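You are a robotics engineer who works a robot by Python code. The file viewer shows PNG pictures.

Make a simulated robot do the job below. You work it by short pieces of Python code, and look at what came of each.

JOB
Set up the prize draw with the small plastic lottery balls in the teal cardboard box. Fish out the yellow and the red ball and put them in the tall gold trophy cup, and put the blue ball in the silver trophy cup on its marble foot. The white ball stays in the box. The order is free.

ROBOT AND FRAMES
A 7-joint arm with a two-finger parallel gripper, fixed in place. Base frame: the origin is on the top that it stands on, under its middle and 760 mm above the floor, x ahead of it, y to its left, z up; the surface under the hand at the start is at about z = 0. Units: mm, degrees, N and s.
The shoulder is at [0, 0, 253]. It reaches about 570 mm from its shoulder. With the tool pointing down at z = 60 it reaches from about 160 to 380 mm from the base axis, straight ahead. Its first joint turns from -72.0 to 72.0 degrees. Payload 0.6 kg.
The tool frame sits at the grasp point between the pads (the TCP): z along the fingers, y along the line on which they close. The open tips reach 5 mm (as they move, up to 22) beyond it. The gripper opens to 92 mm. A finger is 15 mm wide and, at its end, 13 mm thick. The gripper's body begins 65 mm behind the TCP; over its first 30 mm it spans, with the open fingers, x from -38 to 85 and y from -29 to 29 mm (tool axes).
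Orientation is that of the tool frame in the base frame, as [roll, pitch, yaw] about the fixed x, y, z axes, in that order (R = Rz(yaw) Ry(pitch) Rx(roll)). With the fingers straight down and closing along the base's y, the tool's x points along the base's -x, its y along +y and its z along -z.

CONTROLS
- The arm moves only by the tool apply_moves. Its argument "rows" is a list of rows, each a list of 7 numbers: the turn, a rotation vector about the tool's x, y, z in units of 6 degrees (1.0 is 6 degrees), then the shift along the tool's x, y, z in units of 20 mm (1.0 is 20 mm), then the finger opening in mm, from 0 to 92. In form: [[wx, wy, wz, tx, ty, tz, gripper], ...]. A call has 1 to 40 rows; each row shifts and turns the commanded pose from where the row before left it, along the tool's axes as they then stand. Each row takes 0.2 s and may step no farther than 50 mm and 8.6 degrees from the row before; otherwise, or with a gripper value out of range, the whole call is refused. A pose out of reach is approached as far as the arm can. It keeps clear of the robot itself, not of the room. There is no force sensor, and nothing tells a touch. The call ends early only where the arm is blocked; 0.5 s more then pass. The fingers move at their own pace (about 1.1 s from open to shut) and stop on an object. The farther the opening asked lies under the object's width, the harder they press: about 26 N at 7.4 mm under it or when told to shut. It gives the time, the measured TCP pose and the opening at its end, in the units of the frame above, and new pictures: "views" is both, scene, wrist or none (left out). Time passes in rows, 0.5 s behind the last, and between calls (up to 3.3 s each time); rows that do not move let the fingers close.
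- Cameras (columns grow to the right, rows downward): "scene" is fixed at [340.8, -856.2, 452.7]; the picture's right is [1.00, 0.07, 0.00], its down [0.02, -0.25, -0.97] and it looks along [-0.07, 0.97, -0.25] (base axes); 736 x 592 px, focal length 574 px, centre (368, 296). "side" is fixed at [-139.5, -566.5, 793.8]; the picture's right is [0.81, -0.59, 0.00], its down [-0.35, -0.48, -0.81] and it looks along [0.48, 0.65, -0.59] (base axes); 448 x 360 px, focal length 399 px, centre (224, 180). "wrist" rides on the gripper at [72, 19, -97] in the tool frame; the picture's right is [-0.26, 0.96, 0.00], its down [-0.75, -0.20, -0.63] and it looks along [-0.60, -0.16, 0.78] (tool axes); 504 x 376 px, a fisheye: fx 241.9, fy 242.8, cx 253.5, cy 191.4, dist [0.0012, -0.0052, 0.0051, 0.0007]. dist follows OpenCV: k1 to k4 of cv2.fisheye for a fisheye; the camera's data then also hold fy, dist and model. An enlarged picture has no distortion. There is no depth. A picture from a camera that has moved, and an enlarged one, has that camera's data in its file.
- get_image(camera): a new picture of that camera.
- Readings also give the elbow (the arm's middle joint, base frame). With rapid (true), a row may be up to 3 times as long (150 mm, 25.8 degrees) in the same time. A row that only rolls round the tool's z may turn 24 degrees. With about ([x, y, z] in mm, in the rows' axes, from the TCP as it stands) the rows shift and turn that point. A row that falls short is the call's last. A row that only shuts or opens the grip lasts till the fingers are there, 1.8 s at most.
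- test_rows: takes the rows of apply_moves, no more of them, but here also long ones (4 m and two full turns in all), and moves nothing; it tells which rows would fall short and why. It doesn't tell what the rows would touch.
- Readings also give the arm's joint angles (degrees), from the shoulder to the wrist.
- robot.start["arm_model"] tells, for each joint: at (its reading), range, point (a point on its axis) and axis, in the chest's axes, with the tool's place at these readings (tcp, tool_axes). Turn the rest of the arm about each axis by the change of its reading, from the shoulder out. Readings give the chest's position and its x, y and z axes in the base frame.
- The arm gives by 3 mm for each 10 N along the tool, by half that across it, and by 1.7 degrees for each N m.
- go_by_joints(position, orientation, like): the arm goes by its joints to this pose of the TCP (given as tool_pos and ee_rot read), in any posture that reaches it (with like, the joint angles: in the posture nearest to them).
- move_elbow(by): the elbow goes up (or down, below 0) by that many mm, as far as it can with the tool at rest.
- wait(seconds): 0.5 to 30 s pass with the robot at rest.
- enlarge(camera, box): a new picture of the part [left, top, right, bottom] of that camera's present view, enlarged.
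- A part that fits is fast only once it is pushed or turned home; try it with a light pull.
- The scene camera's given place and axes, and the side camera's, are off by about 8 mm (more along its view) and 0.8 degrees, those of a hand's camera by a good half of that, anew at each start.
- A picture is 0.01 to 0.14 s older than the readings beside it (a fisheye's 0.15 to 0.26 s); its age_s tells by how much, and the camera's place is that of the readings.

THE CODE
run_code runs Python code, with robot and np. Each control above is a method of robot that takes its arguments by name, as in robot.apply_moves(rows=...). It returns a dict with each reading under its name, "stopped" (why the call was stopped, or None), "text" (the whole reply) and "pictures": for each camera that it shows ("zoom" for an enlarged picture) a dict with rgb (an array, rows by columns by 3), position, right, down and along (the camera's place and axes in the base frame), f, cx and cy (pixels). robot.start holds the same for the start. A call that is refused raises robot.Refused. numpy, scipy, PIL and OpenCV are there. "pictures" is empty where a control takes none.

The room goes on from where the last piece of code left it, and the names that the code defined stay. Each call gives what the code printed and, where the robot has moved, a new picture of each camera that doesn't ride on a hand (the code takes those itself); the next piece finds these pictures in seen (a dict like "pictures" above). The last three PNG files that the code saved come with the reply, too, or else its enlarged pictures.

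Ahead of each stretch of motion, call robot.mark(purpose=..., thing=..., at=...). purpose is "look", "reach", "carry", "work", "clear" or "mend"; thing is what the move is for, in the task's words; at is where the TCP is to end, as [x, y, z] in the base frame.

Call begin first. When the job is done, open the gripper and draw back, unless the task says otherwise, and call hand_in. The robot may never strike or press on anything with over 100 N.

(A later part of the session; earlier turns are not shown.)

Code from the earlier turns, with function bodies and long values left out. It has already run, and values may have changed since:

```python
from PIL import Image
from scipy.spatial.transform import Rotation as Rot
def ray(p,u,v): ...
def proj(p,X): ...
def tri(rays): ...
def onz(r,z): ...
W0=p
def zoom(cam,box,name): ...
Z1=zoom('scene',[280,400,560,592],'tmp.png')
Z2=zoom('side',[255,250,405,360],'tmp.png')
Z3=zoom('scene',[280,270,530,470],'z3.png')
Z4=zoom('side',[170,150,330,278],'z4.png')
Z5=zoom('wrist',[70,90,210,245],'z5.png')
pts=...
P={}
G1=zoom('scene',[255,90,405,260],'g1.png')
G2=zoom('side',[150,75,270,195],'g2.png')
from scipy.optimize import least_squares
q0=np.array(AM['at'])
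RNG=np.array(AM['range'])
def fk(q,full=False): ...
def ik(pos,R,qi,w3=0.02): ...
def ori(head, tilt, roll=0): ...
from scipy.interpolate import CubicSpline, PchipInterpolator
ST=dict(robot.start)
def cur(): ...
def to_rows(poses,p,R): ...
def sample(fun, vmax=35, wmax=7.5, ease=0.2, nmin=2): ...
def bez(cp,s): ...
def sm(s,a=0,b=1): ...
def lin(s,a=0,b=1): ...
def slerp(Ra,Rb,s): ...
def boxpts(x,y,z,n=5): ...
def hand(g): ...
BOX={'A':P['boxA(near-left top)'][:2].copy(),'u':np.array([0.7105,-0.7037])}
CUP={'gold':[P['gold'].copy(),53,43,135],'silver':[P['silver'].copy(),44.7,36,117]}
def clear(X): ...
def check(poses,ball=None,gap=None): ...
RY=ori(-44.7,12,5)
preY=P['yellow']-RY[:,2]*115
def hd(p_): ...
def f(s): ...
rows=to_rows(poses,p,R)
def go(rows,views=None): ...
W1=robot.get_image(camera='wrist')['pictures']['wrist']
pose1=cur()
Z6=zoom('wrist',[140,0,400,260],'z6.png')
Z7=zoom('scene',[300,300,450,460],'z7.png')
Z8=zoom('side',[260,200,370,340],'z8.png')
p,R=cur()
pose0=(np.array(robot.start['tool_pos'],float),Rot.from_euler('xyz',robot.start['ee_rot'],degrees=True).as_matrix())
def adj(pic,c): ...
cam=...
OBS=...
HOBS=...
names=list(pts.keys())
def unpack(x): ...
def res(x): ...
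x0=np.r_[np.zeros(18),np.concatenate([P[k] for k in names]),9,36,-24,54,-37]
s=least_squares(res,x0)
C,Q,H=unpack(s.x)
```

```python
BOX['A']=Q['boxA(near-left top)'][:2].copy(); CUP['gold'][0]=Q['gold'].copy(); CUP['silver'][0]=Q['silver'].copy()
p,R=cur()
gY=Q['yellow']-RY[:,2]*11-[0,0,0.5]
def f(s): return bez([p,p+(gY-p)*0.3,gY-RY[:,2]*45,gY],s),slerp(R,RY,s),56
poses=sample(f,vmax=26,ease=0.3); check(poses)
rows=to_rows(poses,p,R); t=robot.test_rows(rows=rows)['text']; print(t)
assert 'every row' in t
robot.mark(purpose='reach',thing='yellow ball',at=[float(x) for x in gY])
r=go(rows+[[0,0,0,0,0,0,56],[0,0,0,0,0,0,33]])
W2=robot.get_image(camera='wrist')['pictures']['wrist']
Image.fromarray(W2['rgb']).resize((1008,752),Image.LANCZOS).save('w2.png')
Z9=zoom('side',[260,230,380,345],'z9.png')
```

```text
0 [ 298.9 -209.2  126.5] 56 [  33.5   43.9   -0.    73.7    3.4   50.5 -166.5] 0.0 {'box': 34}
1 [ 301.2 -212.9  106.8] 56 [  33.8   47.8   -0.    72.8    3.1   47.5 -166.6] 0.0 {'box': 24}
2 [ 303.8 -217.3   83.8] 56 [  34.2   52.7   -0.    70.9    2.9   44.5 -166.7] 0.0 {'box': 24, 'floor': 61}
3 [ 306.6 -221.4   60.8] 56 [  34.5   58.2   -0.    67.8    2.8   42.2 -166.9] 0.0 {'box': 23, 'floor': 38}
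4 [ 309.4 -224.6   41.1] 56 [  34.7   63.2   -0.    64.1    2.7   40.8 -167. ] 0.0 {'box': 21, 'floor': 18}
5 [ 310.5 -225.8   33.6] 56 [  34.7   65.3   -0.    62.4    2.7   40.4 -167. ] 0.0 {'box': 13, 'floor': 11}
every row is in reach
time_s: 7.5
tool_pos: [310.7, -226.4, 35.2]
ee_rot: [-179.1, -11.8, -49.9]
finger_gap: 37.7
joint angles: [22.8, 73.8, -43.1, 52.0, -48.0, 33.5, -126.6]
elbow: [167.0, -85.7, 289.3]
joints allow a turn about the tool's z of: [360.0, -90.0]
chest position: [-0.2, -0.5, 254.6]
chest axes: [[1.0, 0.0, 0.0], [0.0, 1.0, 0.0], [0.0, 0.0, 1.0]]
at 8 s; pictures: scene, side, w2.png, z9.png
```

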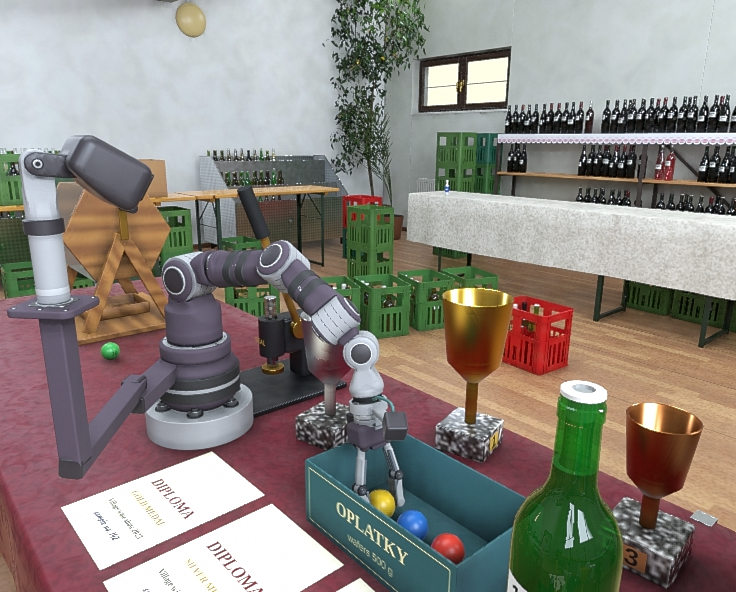

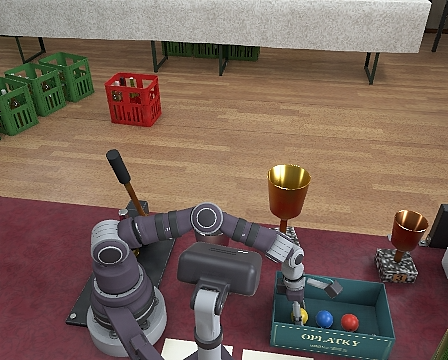

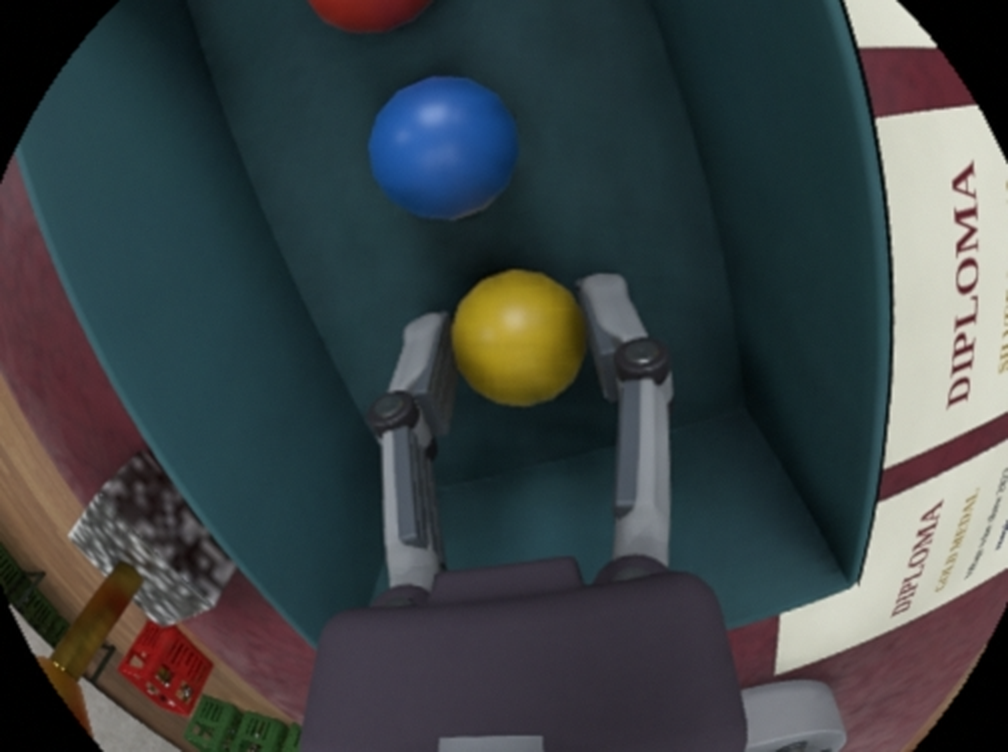

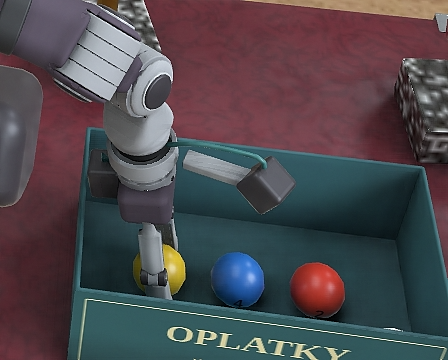

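```python
def hand(g):
    yk=g/2+10.3; zk=np.interp(g,[30,38,56,75,92],[-18.5,-19,-21.8,-28,-37.3]); tip=zk+42
    o=[boxpts((-18,18),(-29,29),(-97,-65),9),boxpts((-38,-18),(-20,20),(-101,-72),7),boxpts((60,90),(2,36),(-128,-92)),boxpts((-24,24),(-24,24),(-207,-97))]
    for sg in(-1,1):
        o.append(np.array([[x,sg*y,z] for x in(-7.5,0,7.5) for y in (g/2,g/2+13) for z in np.linspace(zk,tip-1,12)]))
        o.append(boxpts((-9,9),(sg*(yk-6),sg*(yk+6)),(zk-5,zk+5),3))
        for f in np.linspace(0,1,14): o.append(boxpts((-7,7),(sg*(19+f*(yk-19)-6),sg*(19+f*(yk-19)+5)),(-68+f*(zk+68),)*2,2))
    return np.vstack(o)
def ball_in_tool(W,u,v):
    p_,R_=cur(); o,d=ray(adj(W,C['wrist']),u,v); o=R_.T@(o-p_); d=R_.T@d
    return o+d*(-o[1]/d[1]), o+d*(12-o[2])/d[2]
print(ball_in_tool(W2,519/2,337.5/2)); p,R=cur(); print(R.T@(Q['yellow']-p))
Sa=adj(robot.start['pictures']['scene'],C['scene']); SDa=adj(robot.start['pictures']['side'],C['side'])
print('handle top',tri([ray(Sa,245,188),ray(SDa,113,154)]),'handle low',tri([ray(Sa,262,236),ray(SDa,122,180)]))
BALL=np.array([0,0,12.])
sp=np.array([[np.cos(a)*np.cos(b),np.sin(a)*np.cos(b),np.sin(b)] for a in np.linspace(0,6.28,13) for b in np.linspace(-1.57,1.57,7)])*19
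X=np.vstack([hand(46),sp+BALL]); c=Q['gold']; h=hd(c); rad=np.array([np.cos(np.radians(h)),np.sin(np.radians(h)),0])
for t in (27,30,33):
    for z in (195,200,205,210,215):
        R_=ori(h,t,8); best=max((clear(X@R_.T+np.r_[c[:2],z]+rad*o-R_@BALL)['gold'],o) for o in range(0,24,2))
        q,e=ik(np.r_[c[:2],z]+rad*best[1]-R_@BALL,R_,np.array([4,50,0,30,0,70,-165.]))
        print(t,z,np.round(best,1),q,round(e,1))
```

```text
(array([5.6, 0. , 3.1]), array([-0.1, -1.3, 12. ]))
[-0.8 -0.3 12. ]
handle top (array([ 65. ,  88.2, 383. ]), [1.0, 1.0]) handle low (array([ 82.4, 114.3, 299.2]), [2.1, 2.1])
27 195 [4.4 8. ] [   4.    56.3   -0.    31.5   -0.    65.2 -172. ] 0.0
27 200 [4.9 8. ] [   4.    57.2   -0.    28.2   -0.    67.6 -172. ] 0.0
27 205 [5.4 8. ] [   4.    58.8    0.    23.6   -0.    70.6 -172. ] 0.0
27 210 [5.8 8. ] [   4.    63.1    0.    13.6   -0.    76.3 -172. ] 0.2
27 215 [6.3 8. ] [   4.    62.4    0.    13.6   -0.    76.8 -172. ] 1.7
30 195 [4.4 8. ] [   4.    49.6   -0.    45.5   -0.    54.9 -172. ] 0.0
30 200 [4.9 8. ] [   4.    49.7   -0.    43.8   -0.    56.5 -172. ] 0.0
30 205 [5.4 8. ] [   4.    49.9   -0.    41.9   -0.    58.2 -172. ] 0.0
30 210 [5.8 8. ] [   4.    50.2   -0.    39.8   -0.    60.  -172. ] 0.0
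30 215 [6.3 8. ] [   4.    50.7   -0.    37.4   -0.    61.9 -172. ] 0.0
33 195 [3.6 8. ] [   4.    45.2   -0.    55.    -0.    46.8 -172. ] 0.0
33 200 [4.1 8. ] [   4.    45.1   -0.    53.7   -0.    48.2 -172. ] 0.0
33 205 [4.5 8. ] [   4.    45.    -0.    52.3   -0.    49.7 -172. ] 0.0
33 210 [5. 8.] [   4.    45.1   -0.    50.8   -0.    51.2 -172. ] 0.0
33 215 [5.5 8. ] [   4.    45.1   -0.    49.1   -0.    52.7 -172. ] 0.0
at 8 s; pictures: none, as the robot has not moved
```

```python
CUP['gold'][2]=41
def jac(q):
    p_,R_=fk(q); J=np.zeros((6,7))
    for i in range(7):
        d=q.copy(); d[i]+=0.01; p2,R2=fk(d)
        J[:3,i]=(p2-p_)/0.01; J[3:,i]=Rot.from_matrix(R2@R_.T).as_rotvec()*300/0.01
    return J
def follow(poses,q,k=0.0,mid=None):
    q=np.array(q,float); out=[]; pp,Rp=fk(q)
    for p_,R_,g in poses:
        for s_ in (0.25,.5,.75,1):
            pt=pp+(p_-pp)*s_; Rt=slerp(Rp,R_,s_)
            for it in range(2):
                a,B=fk(q); J=jac(q); Ji=J.T@np.linalg.inv(J@J.T+1e-3*np.eye(6))
                q=q+Ji@np.r_[pt-a,Rot.from_matrix(Rt@B.T).as_rotvec()*300]
                if k: q=q+k*(np.eye(7)-Ji@J)@(mid-q)
                q=np.clip(q,RNG[:,0],RNG[:,1])
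        pp,Rp=p_,R_; out.append(q.copy())
    return out
p0=pose0[0]
def f1(s):
    x=bez([p0,p0+[25,-110,0],preY-RY[:,2]*110,preY],s)
    a=lin(s,0,0.92); head=hd(x)+(-44.7-hd(preY))*sm(s,0.6,1)
    return x, ori(head,12*sm(s,0.1,0.9),head-(180+(360-44.7-5-180)*a)), 56
ps1=sample(f1,vmax=35,wmax=8.2,ease=0.12)
for k,mid in ((0,None),(0.005,RNG.mean(1)),(0.02,RNG.mean(1)),(0.1,RNG.mean(1)),(0.02,q0),(0.1,q0)):
    o=follow(ps1+poses,q0,k,mid); print(k,o[len(ps1)-1],o[-1])
print('real [16.4, 53.2, -49.2, 63.7, -57.2, 43.0, -125.4] [22.8, 73.8, -43.1, 52.0, -48.0, 33.5, -126.6]')
print({k:v for k,v in robot.test_rows(rows=[[0,0,0,0,0,-1,33]]).items() if k!='pictures'})
```

```text
0 [  15.9   52.4  -48.3   65.5  -55.1   43.4 -127.3] [  22.5   73.4  -42.    53.5  -46.3   33.1 -128.1]
0.005 [  15.8   52.9  -49.5   65.   -56.5   42.9 -126.3] [  22.4   73.8  -43.2   52.9  -47.7   32.6 -126.9]
0.02 [  15.6   53.2  -50.3   64.6  -57.5   42.5 -125.6] [  22.3   74.1  -44.    52.5  -48.5   32.3 -126.2]
0.1 [  15.8   52.6  -48.9   65.2  -55.8   43.1 -126.8] [  22.1   74.7  -45.5   51.8  -50.1   31.6 -124.8]
0.02 [  16.5   51.   -45.2   66.9  -51.    44.7 -130.2] [  23.5   71.5  -36.5   55.9  -40.2   35.2 -133.3]
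0.1 [  17.7   49.   -40.    68.9  -44.5   46.6 -134.8] [  23.5   71.5  -36.6   55.8  -40.4   35.1 -133.2]
real [16.4, 53.2, -49.2, 63.7, -57.2, 43.0, -125.4] [22.8, 73.8, -43.1, 52.0, -48.0, 33.5, -126.6]
{'stopped': None, 'text': 'every row is in reach', 'every row is in reach': ''}
at 8 s; pictures: scene, side
```

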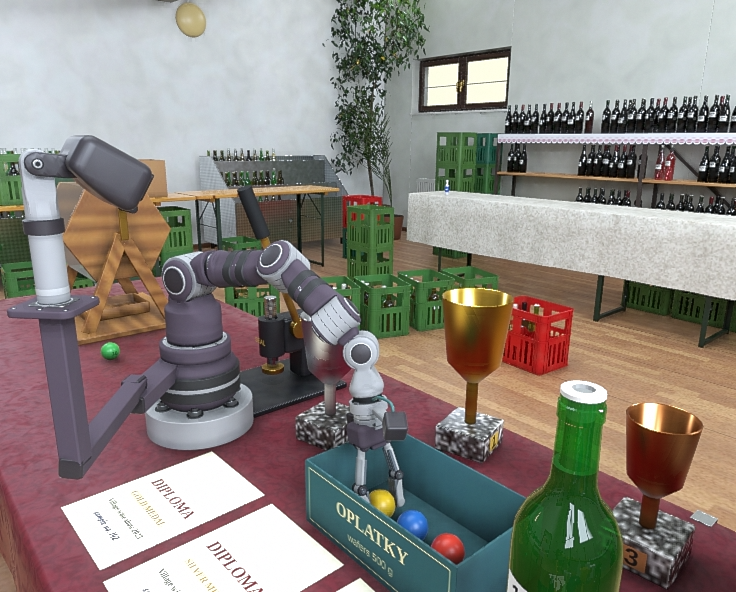

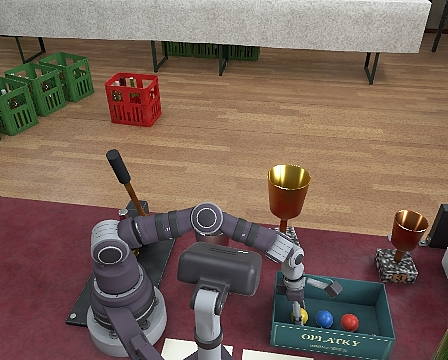

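```python
def seg(a,b,n=12): return a+np.linspace(0,1,n)[:,None]*(b-a)
HAND=seg(np.array([65,88,383.]),np.array([105,148,190.]),20)
def armclear(q):
    _,_,pt=fk(q,True); A=np.vstack([seg(pt[1],pt[2]),seg(pt[2],pt[3]),seg(pt[3],pt[4]),seg(pt[4],pt[5])])
    c=clear(A); o={k:int(c[k]-38) for k in('gold','silver','box')}
    o['handle']=int(np.linalg.norm(A[:,None]-HAND[None],axis=2).min()-38-13); return o,pt[3]
def check(poses,ball=False,gap=None,q=None):
    qs=follow(poses,ST['joint angles'] if q is None else q,0.005,RNG.mean(1))
    for i,((p_,R_,g),q) in enumerate(zip(poses,qs)):
        X=hand(gap or g)
        if ball: X=np.vstack([X,sp+BALL])
        c=clear(X@R_.T+p_); a,el=armclear(q)
        print(i,p_,round(g),q.round(),round(np.linalg.norm(fk(q)[0]-p_),1),{k:int(v) for k,v in c.items() if v<60},'arm',{k:v for k,v in a.items() if v<60})
    return qs[-1]
def spline(wp,d0,d1):
    wp=np.array(wp,float); t=np.r_[0,np.cumsum(np.linalg.norm(np.diff(wp,axis=0),axis=1))]; L=t[-1]
    n=lambda d:np.array(d,float)/np.linalg.norm(d)*L
    return CubicSpline(t/L,wp,bc_type=((1,n(d0)),(1,n(d1))))
cg=Q['gold']; hg=hd(cg); radg=np.array([np.cos(np.radians(hg)),np.sin(np.radians(hg)),0])
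RG=ori(hg,31,4); BG=np.r_[cg[:2],212]+radg*8
p,R=cur(); B0=p+R@BALL
cs=spline([B0,B0+[4,2,95],[352,-170,238],[402,-80,287],[428,-36,275],BG],[0,0,1],[0.33,0,-1])
def f(s):
    Rn=slerp(R,RG,sm(s,0.1,0.78)); return cs(s)-Rn@BALL,Rn,33
poses=sample(f,vmax=36,ease=0.22); check(poses,True,38)
rows=to_rows(poses,p,R); print(robot.test_rows(rows=rows)['text'])
print(np.linalg.norm(np.array(rows)[:,:3],axis=1)*6,np.linalg.norm(np.array(rows)[:,3:6],axis=1)*20)
```

```text
0 [ 310.7 -226.4   41.6] 33 [  23.   73.  -43.   52.  -49.   34. -126.] 0.0 {'box': 22, 'floor': 8} arm {'silver': 57}
1 [ 310.8 -226.7   57.3] 33 [  23.   70.  -43.   52.  -50.   37. -126.] 0.0 {'box': 30, 'floor': 23} arm {}
2 [ 311.2 -227.1   82.2] 33 [  24.   66.  -42.   51.  -53.   41. -124.] 0.0 {'box': 33, 'floor': 48} arm {}
3 [ 313.  -226.   115.3] 33 [  26.   61.  -39.   48.  -56.   47. -123.] 0.0 {'box': 34} arm {}
4 [ 317.  -220.7  149.1] 33 [  27.   57.  -37.   45.  -59.   52. -124.] 0.0 {'box': 52} arm {}
5 [ 323.4 -210.4  181.4] 33 [  28.   52.  -33.   43.  -62.   55. -125.] 0.0 {} arm {}
6 [ 332.  -195.8  211.4] 33 [  29.   48.  -29.   40.  -64.   59. -127.] 0.0 {} arm {}
7 [ 342.1 -178.   237.8] 33 [  30.   45.  -22.   37.  -64.   63. -129.] 0.0 {} arm {}
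8 [ 354.  -156.7  261.3] 33 [  30.   43.  -14.   34.  -62.   67. -134.] 0.0 {} arm {}
9 [ 367.7 -131.6  280.6] 33 [  28.   43.   -7.   31.  -57.   72. -138.] 0.0 {'gold': 42} arm {}
10 [ 383.1 -103.3  293. ] 33 [  24.   44.   -2.   27.  -50.   75. -143.] 0.0 {'gold': 31} arm {}
11 [399.2 -73.3 297.6] 33 [  18.   46.   -0.   22.  -40.   79. -148.] 0.0 {'gold': 27} arm {}
12 [416.  -43.9 292.2] 33 [  10.   50.   -1.   17.  -25.   81. -157.] 0.0 {'gold': 26} arm {}
13 [429.3 -29.6 267.2] 33 [   7.   53.   -6.   20.  -29.   75. -151.] 0.0 {'gold': 18} arm {}
14 [435.5 -29.7 243.2] 33 [   6.   54.  -14.   25.  -38.   66. -143.] 0.0 {'gold': 13} arm {}
15 [439.4 -30.5 228.3] 33 [   5.   55.  -18.   27.  -40.   61. -141.] 0.0 {'gold': 9} arm {}
16 [441.3 -30.6 222.3] 33 [   4.   56.  -19.   27.  -41.   60. -141.] 0.0 {'gold': 8} arm {}
every row is in reach
[0.  0.  0.  1.4 4.  5.9 7.  7.2 7.2 6.4 4.5 2.1 0.1 0.  0.  0.  0. ] [ 6.4 15.7 24.9 33.2 34.5 34.5 34.4 33.4 34.  34.5 34.5 34.5 34.3 31.7
 24.7 15.5  6.3]
at 8 s; pictures: scene, side
```

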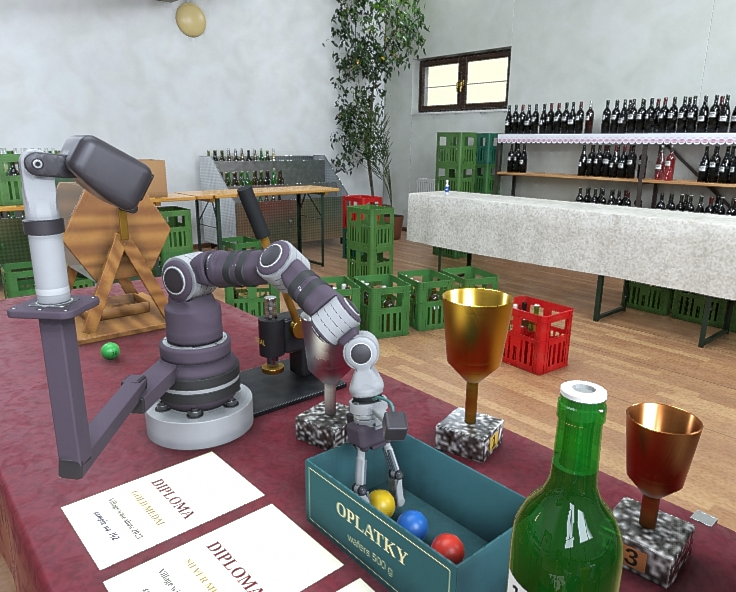

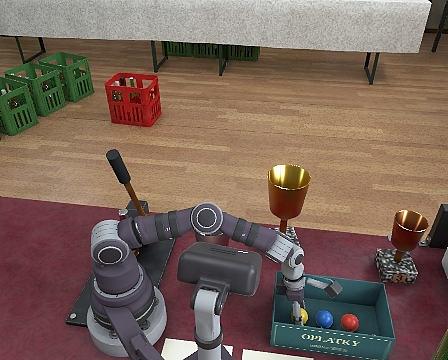

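```python
def sample2(fun,vfun,wmax=7.5,ease=0.15):
    s=np.linspace(0,1,401); ps=[fun(x) for x in s]; c=[0]
    for x,a,b in zip(s,ps[:-1],ps[1:]):
        c.append(c[-1]+max(np.linalg.norm(a[0]-b[0])/vfun(x),np.degrees(Rot.from_matrix(a[1].T@b[1]).magnitude())/wmax,1e-9))
    c=np.array(c); n=int(np.ceil(c[-1]/(1-ease)))
    tt=np.linspace(0,1,1001); v=np.minimum(1,np.minimum(tt,1-tt)/ease+0.05); d=np.cumsum(v); d=(d-d[0])/(d[-1]-d[0])
    return [fun(float(np.interp(np.interp(k/n,tt,d)*c[-1],c,s))) for k in range(1,n+1)]
def lagcheck(poses,ball=False,gap=None,tau=0.22,start=None):
    pa,Ra=start or cur(); pp,Rp=pa,Ra; m={}
    for p_,R_,g in poses+[poses[-1]]*4:
        X=hand(gap or g)
        if ball: X=np.vstack([X,sp+BALL])
        for s_ in (.25,.5,.75,1):
            k=1-np.exp(-0.05/tau); pa=pa+(pp+(p_-pp)*s_-pa)*k; Ra=slerp(Ra,slerp(Rp,R_,s_),k)
            for n,v in clear(X@Ra.T+pa).items(): m[n]=min(m.get(n,1e9),round(float(v),1))
        pp,Rp=p_,R_
    print('lagged min',m)
def lean(R_,deg): return R_@Rot.from_euler('y',deg,degrees=True).as_matrix()
print(lean(RG,7)[:,2],ori(hg,38,4)[:,2])
cs=spline([B0,B0+[4,2,95],[352,-170,240],[398,-82,291],[428,-34,280],[441,-30.5,240],BG],[0,0,1],[0.22,0,-1])
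def f(s):
    Rn=slerp(slerp(R,lean(RG,7),sm(s,0.1,0.74)),RG,sm(s,0.76,0.97)); return cs(s)-Rn@BALL,Rn,33
poses=sample2(f,lambda s:38-20*sm(s,0.6,0.8)); check(poses,True,38); lagcheck(poses,True,38)
rows=to_rows(poses,p,R); print(robot.test_rows(rows=rows)['text'])
print(np.linalg.norm(np.array(rows)[:,:3],axis=1)*6,np.linalg.norm(np.array(rows)[:,3:6],axis=1)*20)
```

```text
[ 0.6 -0.1 -0.8] [ 0.6 -0.  -0.8]
0 [ 310.7 -226.4   42.8] 33 [  23.   73.  -43.   52.  -49.   34. -126.] 0.0 {'box': 23, 'floor': 9} arm {'silver': 57}
1 [ 310.8 -226.8   61.7] 33 [  23.   69.  -43.   52.  -51.   37. -126.] 0.0 {'box': 30, 'floor': 28} arm {}
2 [ 311.5 -227.    91.9] 33 [  25.   65.  -41.   50.  -54.   43. -124.] 0.0 {'box': 33, 'floor': 58} arm {}
3 [ 314.  -224.7  127.3] 33 [  26.   59.  -40.   48.  -57.   47. -124.] 0.0 {'box': 39} arm {}
4 [ 319.  -217.3  161.8] 33 [  24.   53.  -41.   49.  -61.   48. -126.] 0.0 {} arm {}
5 [ 326.  -205.8  192.6] 33 [  22.   48.  -44.   51.  -64.   46. -128.] 0.0 {} arm {}
6 [ 333.7 -192.2  218.3] 33 [  19.   44.  -47.   52.  -67.   44. -131.] 0.0 {} arm {}
7 [ 342.2 -176.3  241.1] 33 [  16.   41.  -49.   53.  -69.   42. -134.] 0.0 {} arm {}
8 [ 352.1 -157.   262.4] 33 [  13.   38.  -50.   53.  -70.   40. -137.] 0.0 {} arm {}
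9 [ 364.7 -131.6  282.2] 33 [   9.   35.  -50.   52.  -70.   39. -138.] 0.0 {'gold': 44} arm {}
10 [ 378.6 -104.3  295. ] 33 [   6.   35.  -48.   49.  -69.   40. -136.] 0.0 {'gold': 35} arm {'handle': 58}
11 [390.4 -81.9 300.4] 33 [   4.   36.  -44.   44.  -67.   44. -133.] 0.0 {'gold': 32} arm {'handle': 57}
12 [400.1 -64.1 301.8] 33 [   4.   38.  -38.   39.  -64.   48. -130.] 0.0 {'gold': 32} arm {'handle': 57}
13 [409.1 -49.2 300.1] 33 [   5.   40.  -29.   34.  -59.   56. -130.] 0.0 {'gold': 34} arm {'handle': 59}
14 [418.1 -36.6 293.7] 33 [   6.   44.  -19.   29.  -50.   64. -135.] 0.0 {'gold': 30} arm {}
15 [425.8 -30.2 280.5] 33 [   6.   48.  -13.   25.  -41.   68. -141.] 0.0 {'gold': 23} arm {}
16 [431.1 -29.4 264.5] 33 [   6.   51.  -12.   24.  -37.   69. -144.] 0.0 {'gold': 17} arm {}
17 [435.3 -30.2 248.1] 33 [   6.   54.  -12.   24.  -36.   67. -145.] 0.0 {'gold': 14} arm {}
18 [438.6 -30.6 234.3] 33 [   5.   55.  -15.   26.  -38.   64. -143.] 0.0 {'gold': 11} arm {}
19 [440.5 -30.6 225.7] 33 [   4.   55.  -18.   27.  -40.   61. -141.] 0.0 {'gold': 9} arm {}
20 [441.3 -30.6 222.3] 33 [   4.   56.  -19.   28.  -40.   59. -141.] 0.0 {'gold': 8} arm {}
lagged min {'box': 16.1, 'floor': 2.2, 'gold': 8.8, 'silver': 112.7, 'bottle': 191.3}
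every row is in reach
[0.  0.  0.1 2.8 5.6 7.  7.  7.  7.  6.7 4.1 1.3 0.1 0.6 1.5 1.9 1.6 1.1
 0.3 0.  0. ] [ 7.6 18.9 30.2 35.7 35.6 33.6 30.  29.1 30.3 34.6 33.1 25.9 20.4 17.5
 16.8 16.6 16.9 16.9 14.2  8.8  3.5]
at 8 s; pictures: scene, side
```

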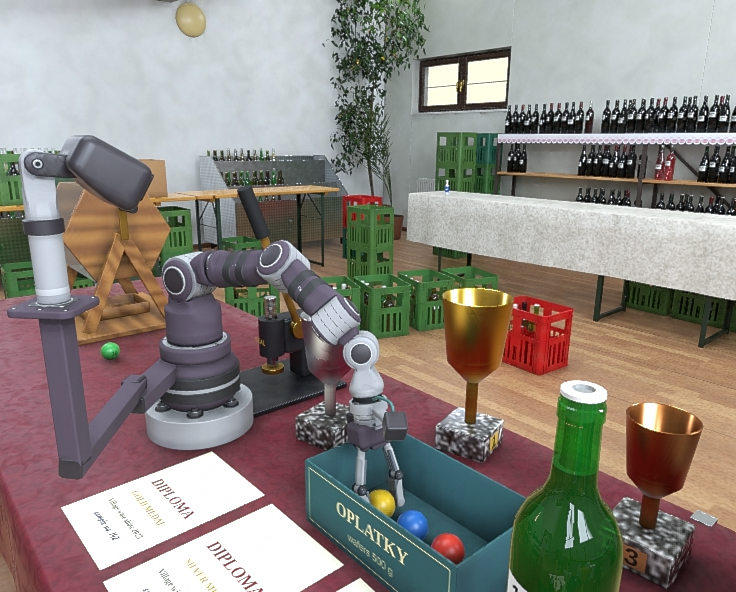

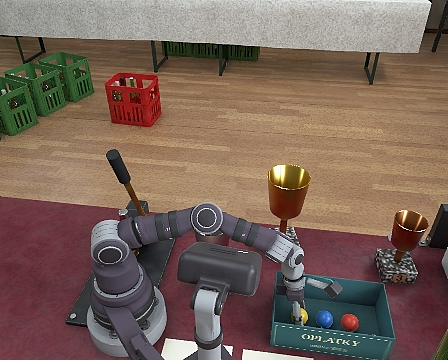

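```python
robot.mark(purpose='carry',thing='yellow ball',at=[float(x) for x in poses[-1][0]])
r=go(rows)
W3=robot.get_image(camera='wrist')['pictures']['wrist']
Image.fromarray(W3['rgb']).resize((1008,752),Image.LANCZOS).save('w3.png')
Za=zoom('scene',[390,200,560,360],'za.png'); Zb=zoom('side',[235,120,335,220],'zb.png')
```

```text
time_s: 12.2
tool_pos: [440.1, -29.3, 218.7]
ee_rot: [-177.4, -30.8, -8.7]
finger_gap: 37.7
joint angles: [3.4, 55.9, -22.7, 27.8, -44.9, 57.3, -136.8]
elbow: [170.2, -18.8, 338.9]
joints allow a turn about the tool's z of: [360.0, -40.0]
chest position: [-0.2, -0.5, 254.6]
chest axes: [[1.0, 0.0, 0.0], [0.0, 1.0, 0.0], [0.0, 0.0, 1.0]]
at 12 s; pictures: scene, side, w3.png, za.png, zb.png
```

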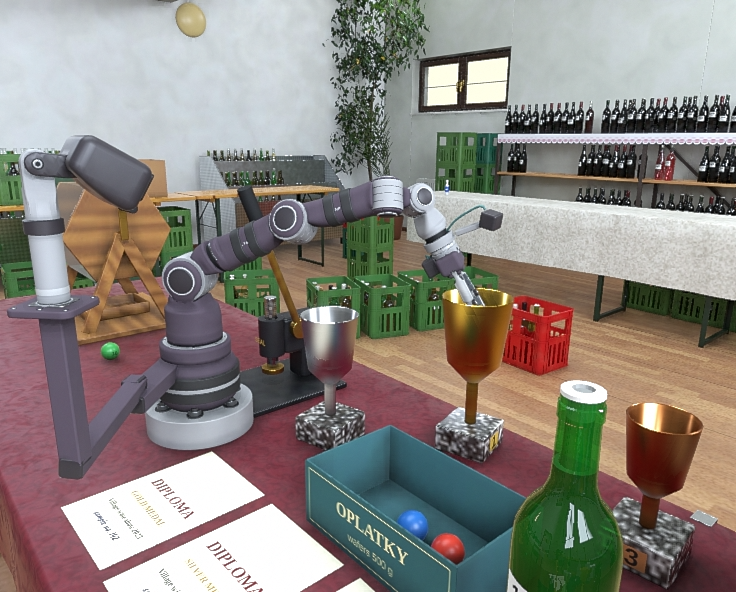

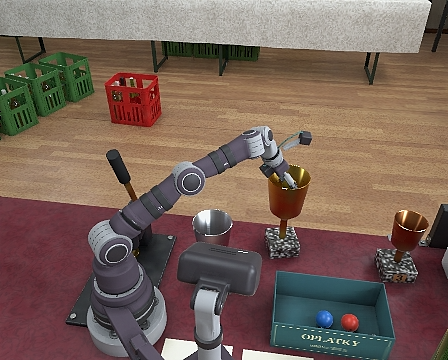

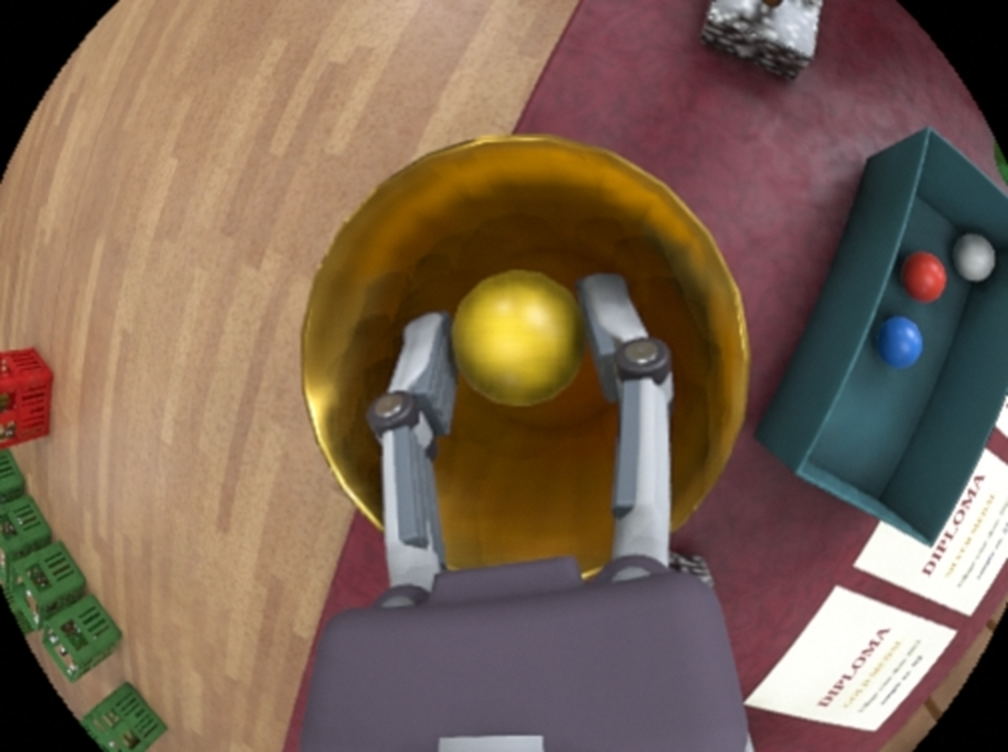

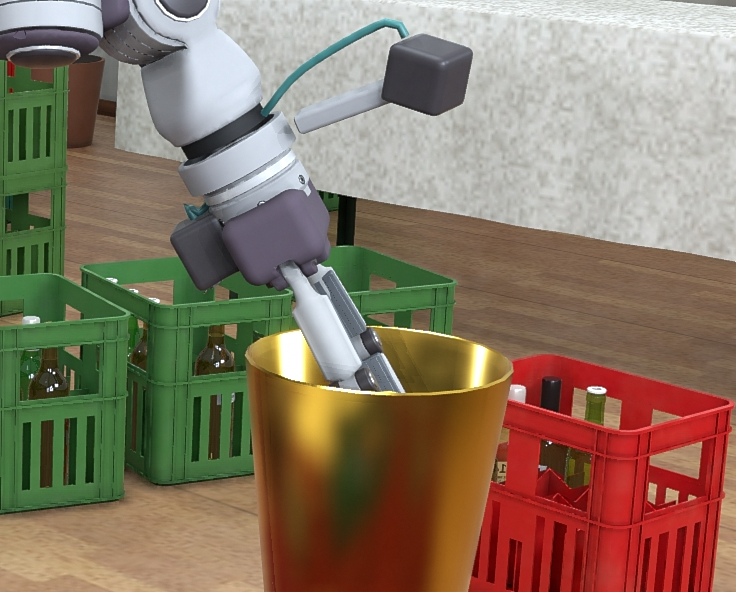

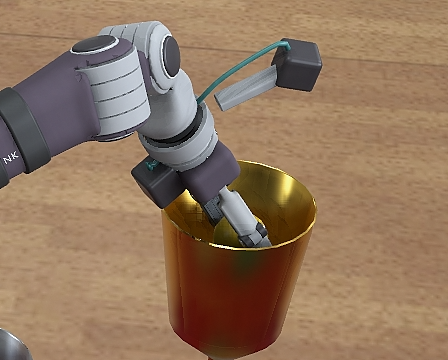

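```python
pose3=cur()
p,R=cur()
RGup=lean(RG,5); BUP=np.array([426,-31,282.])
def f(s):
    Rn=slerp(R,RGup,sm(s,0.2,1)); b0=p+R@BALL
    return bez([b0,b0+[-4,0,30],BUP],s)-Rn@BALL,Rn,46
poses=sample(f,vmax=24,ease=0.3); check(poses); lagcheck(poses)
rows=[[0,0,0,0,0,0,46],[0,0,0,0,0,0,46]]+to_rows(poses,p,R); t=robot.test_rows(rows=rows)['text']; print(t); assert 'every row' in t
robot.mark(purpose='clear',thing='yellow ball',at=[float(x) for x in poses[-1][0]])
r=go(rows)
W4=robot.get_image(camera='wrist')['pictures']['wrist']
Image.fromarray(W4['rgb']).resize((1008,752),Image.LANCZOS).save('w4.png')
Zc=zoom('side',[255,250,405,360],'zc.png')
```

```text
0 [438.9 -29.3 226.6] 46 [   4.   56.  -19.   26.  -43.   61. -139.] 0.0 {'gold': 6} arm {}
1 [434.5 -29.5 245.8] 46 [   5.   53.  -17.   26.  -42.   63. -140.] 0.0 {'gold': 10} arm {}
2 [428.3 -29.8 265.7] 46 [   3.   48.  -23.   30.  -48.   59. -135.] 0.0 {'gold': 14} arm {}
3 [421.7 -30.2 284.2] 46 [   3.   44.  -25.   32.  -51.   59. -133.] 0.0 {'gold': 23} arm {'handle': 58}
4 [419.  -30.4 291.7] 46 [   4.   43.  -22.   31.  -50.   62. -134.] 0.0 {'gold': 30} arm {'handle': 58}
lagged min {'box': 176.7, 'floor': 193.1, 'gold': 5.0, 'silver': 119.5, 'bottle': 385.1}
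every row is in reach
time_s: 14.6
tool_pos: [418.8, -30.7, 293.0]
ee_rot: [-177.8, -36.1, -8.5]
finger_gap: 46.3
joint angles: [3.5, 43.1, -23.7, 30.7, -51.7, 60.9, -132.7]
elbow: [143.2, -19.9, 375.4]
joints allow a turn about the tool's z of: [360.0, -40.0]
chest position: [-0.2, -0.5, 254.6]
chest axes: [[1.0, 0.0, 0.0], [0.0, 1.0, 0.0], [0.0, 0.0, 1.0]]
at 15 s; pictures: scene, side, w4.png, zc.png
```

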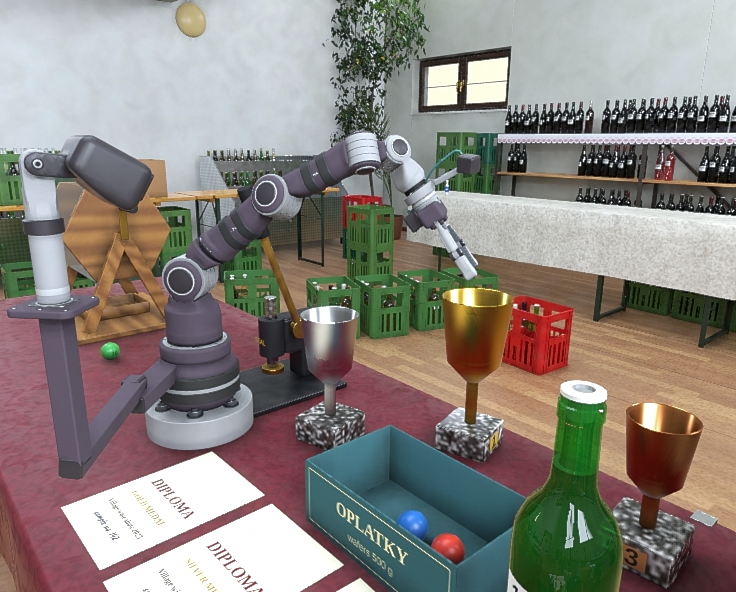

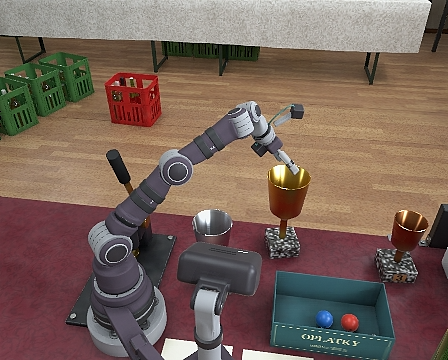

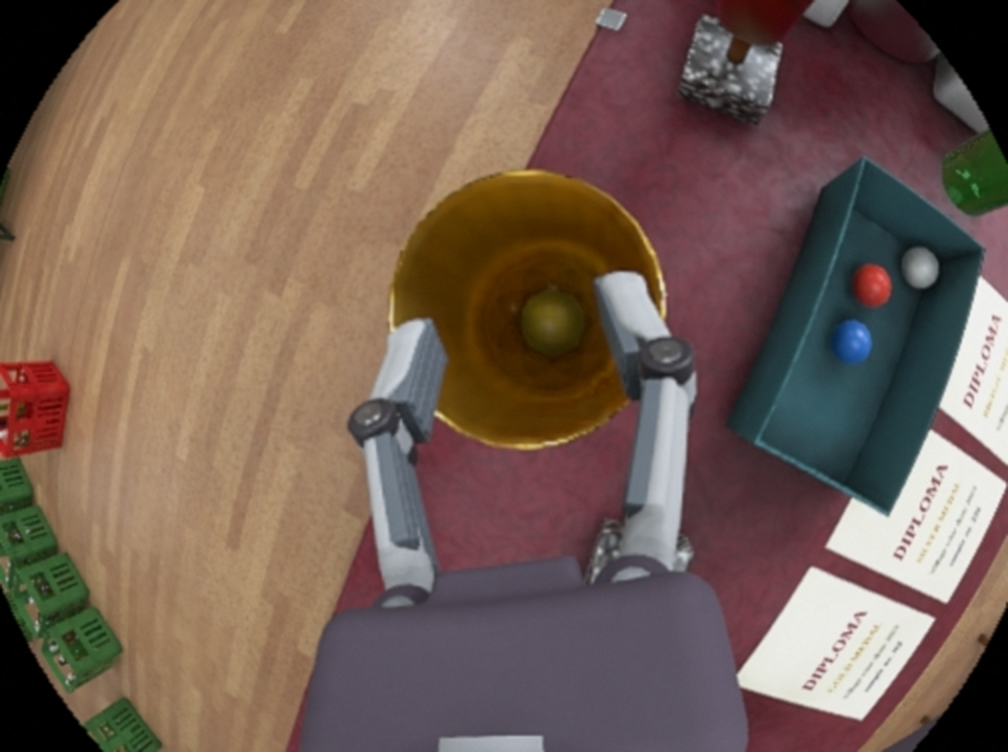

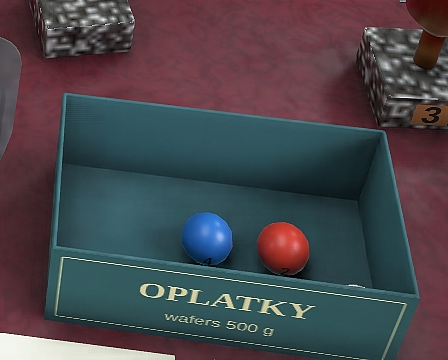

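```python
print('blue check',tri([ray(adj(W2,C['wrist']),443.5/2,147.5/2),ray(adj(Zc,C['side']),207,238),ray(adj(W4,C['wrist']),852.5/2,342/2),ray(adj(Z1,C['scene']),348.5,417)]))
p,R=cur(); B0=p+R@BALL
RB=ori(-45,25,2); BB=Q['blue']+[0,0,0]; dB=RB[:,2]*0.6+np.array([0,0,-0.4])
cs=spline([B0,[392,-115,275],[345,-215,175],BB-dB*70,BB],[-0.25,-1,0.05],dB)
def f(s):
    Rn=slerp(R,RB,sm(s,0.05,0.8)); return cs(s)-Rn@np.array([0,0,11.]),Rn,46+10*sm(s,0.1,0.4)
poses=sample2(f,lambda s:40-16*sm(s,0.6,0.9)); poses=[(a,b,56) for a,b,g in poses]; check(poses); lagcheck(poses)
rows=to_rows(poses,p,R); print(robot.test_rows(rows=rows)['text'])
print(np.linalg.norm(np.array(rows)[:,:3],axis=1)*6,np.linalg.norm(np.array(rows)[:,3:6],axis=1)*20)
```

```text
blue check (array([ 350.3, -266.5,   24.7]), [2.2, 0.7, 2.3, 1.1])
0 [416.4 -41.6 292.6] 56 [   6.   43.  -23.   31.  -52.   61. -134.] 0.0 {'gold': 30} arm {}
1 [406.3 -69.6 292.5] 56 [  10.   41.  -25.   34.  -58.   57. -134.] 0.0 {'gold': 37} arm {}
2 [ 390.5 -104.4  287.2] 56 [  13.   39.  -32.   39.  -63.   52. -133.] 0.0 {'gold': 27} arm {}
3 [ 374.8 -136.5  272.6] 56 [  12.   39.  -43.   46.  -65.   45. -133.] 0.0 {'gold': 32} arm {}
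4 [ 361.8 -163.3  250.5] 56 [   9.   41.  -53.   54.  -64.   40. -133.] 0.0 {'gold': 57} arm {}
5 [ 351.4 -186.   224.1] 56 [   8.   44.  -57.   59.  -60.   37. -134.] 0.0 {} arm {}
6 [ 342.8 -207.   193. ] 56 [   8.   48.  -58.   63.  -56.   34. -132.] 0.0 {} arm {}
7 [ 336.6 -225.7  160.2] 56 [  11.   54.  -57.   63.  -53.   31. -131.] 0.0 {'box': 59} arm {}
8 [ 334.  -240.   129.4] 56 [  13.   59.  -55.   62.  -50.   28. -130.] 0.0 {'box': 33} arm {}
9 [ 334.8 -249.3  102.7] 56 [  16.   65.  -54.   59.  -47.   25. -130.] 0.0 {'box': 25} arm {}
10 [ 338.2 -254.8   79.1] 56 [  18.   70.  -52.   56.  -45.   24. -129.] 0.0 {'box': 23, 'floor': 54} arm {}
11 [ 342.8 -258.7   56.7] 56 [  21.   75.  -49.   50.  -43.   23. -128.] 0.0 {'box': 21, 'floor': 32} arm {'silver': 51}
12 [ 346.4 -261.6   39.6] 56 [  23.   79.  -47.   44.  -41.   24. -127.] 0.0 {'box': 21, 'floor': 15} arm {'silver': 41}
13 [ 347.7 -262.7   33.2] 56 [  25.   81.  -46.   41.  -40.   25. -127.] 0.0 {'box': 21, 'floor': 9} arm {'silver': 38}
lagged min {'box': 22.0, 'floor': 9.3, 'gold': 20.6, 'silver': 111.9, 'bottle': 166.1}
every row is in reach
[0.  0.5 3.6 6.2 7.3 7.3 7.  5.5 3.  0.5 0.  0.  0.  0. ] [11.2 29.7 38.7 38.6 37.  36.4 38.5 38.3 34.1 28.3 24.4 23.2 17.7  6.6]
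at 15 s; pictures: scene, side
```

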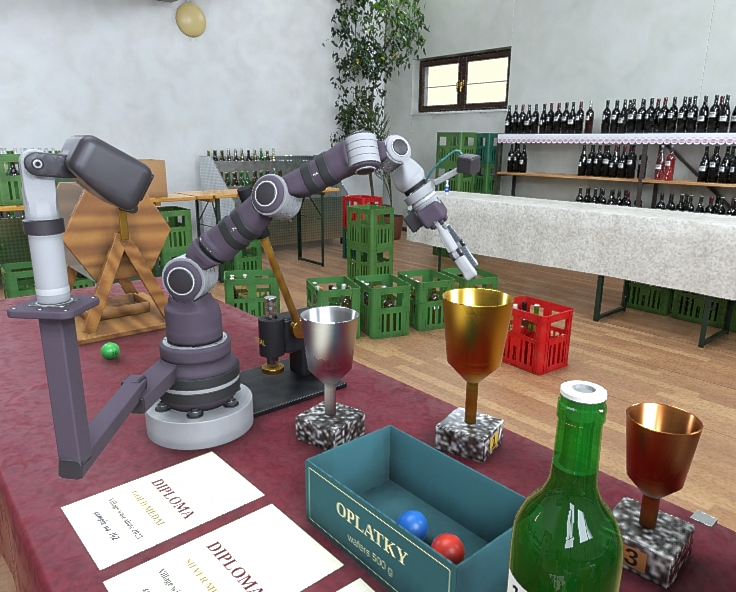

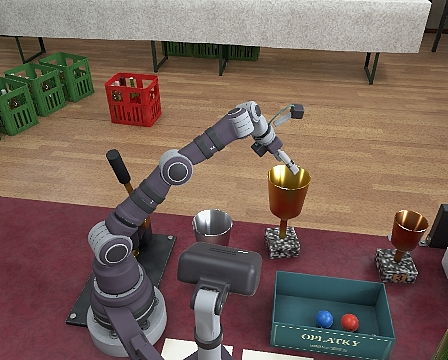

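```python
robot.mark(purpose='reach',thing='blue ball',at=[float(x) for x in poses[-1][0]])
r=go(rows)
W5=robot.get_image(camera='wrist')['pictures']['wrist']
Image.fromarray(W5['rgb']).resize((1008,752),Image.LANCZOS).save('w5.png')
p,R=cur(); print(R.T@(Q['blue']-p), 2*proj(adj(W5,C['wrist']),p+R@BALL))
Zd=zoom('side',[180,180,390,350],'zd.png')
```

```text
time_s: 17.8
tool_pos: [346.1, -262.3, 35.2]
ee_rot: [-179.5, -24.7, -47.1]
finger_gap: 56.5
joint angles: [23.9, 80.5, -46.6, 42.3, -40.4, 24.4, -127.1]
elbow: [163.4, -90.0, 268.3]
joints allow a turn about the tool's z of: [360.0, -80.0]
chest position: [-0.2, -0.5, 254.6]
chest axes: [[1.0, 0.0, 0.0], [0.0, 1.0, 0.0], [0.0, 0.0, 1.0]]
[ 0.5 -0.9 13.4] [523.5 333. ]
at 18 s; pictures: scene, side, w5.png, zd.png
```

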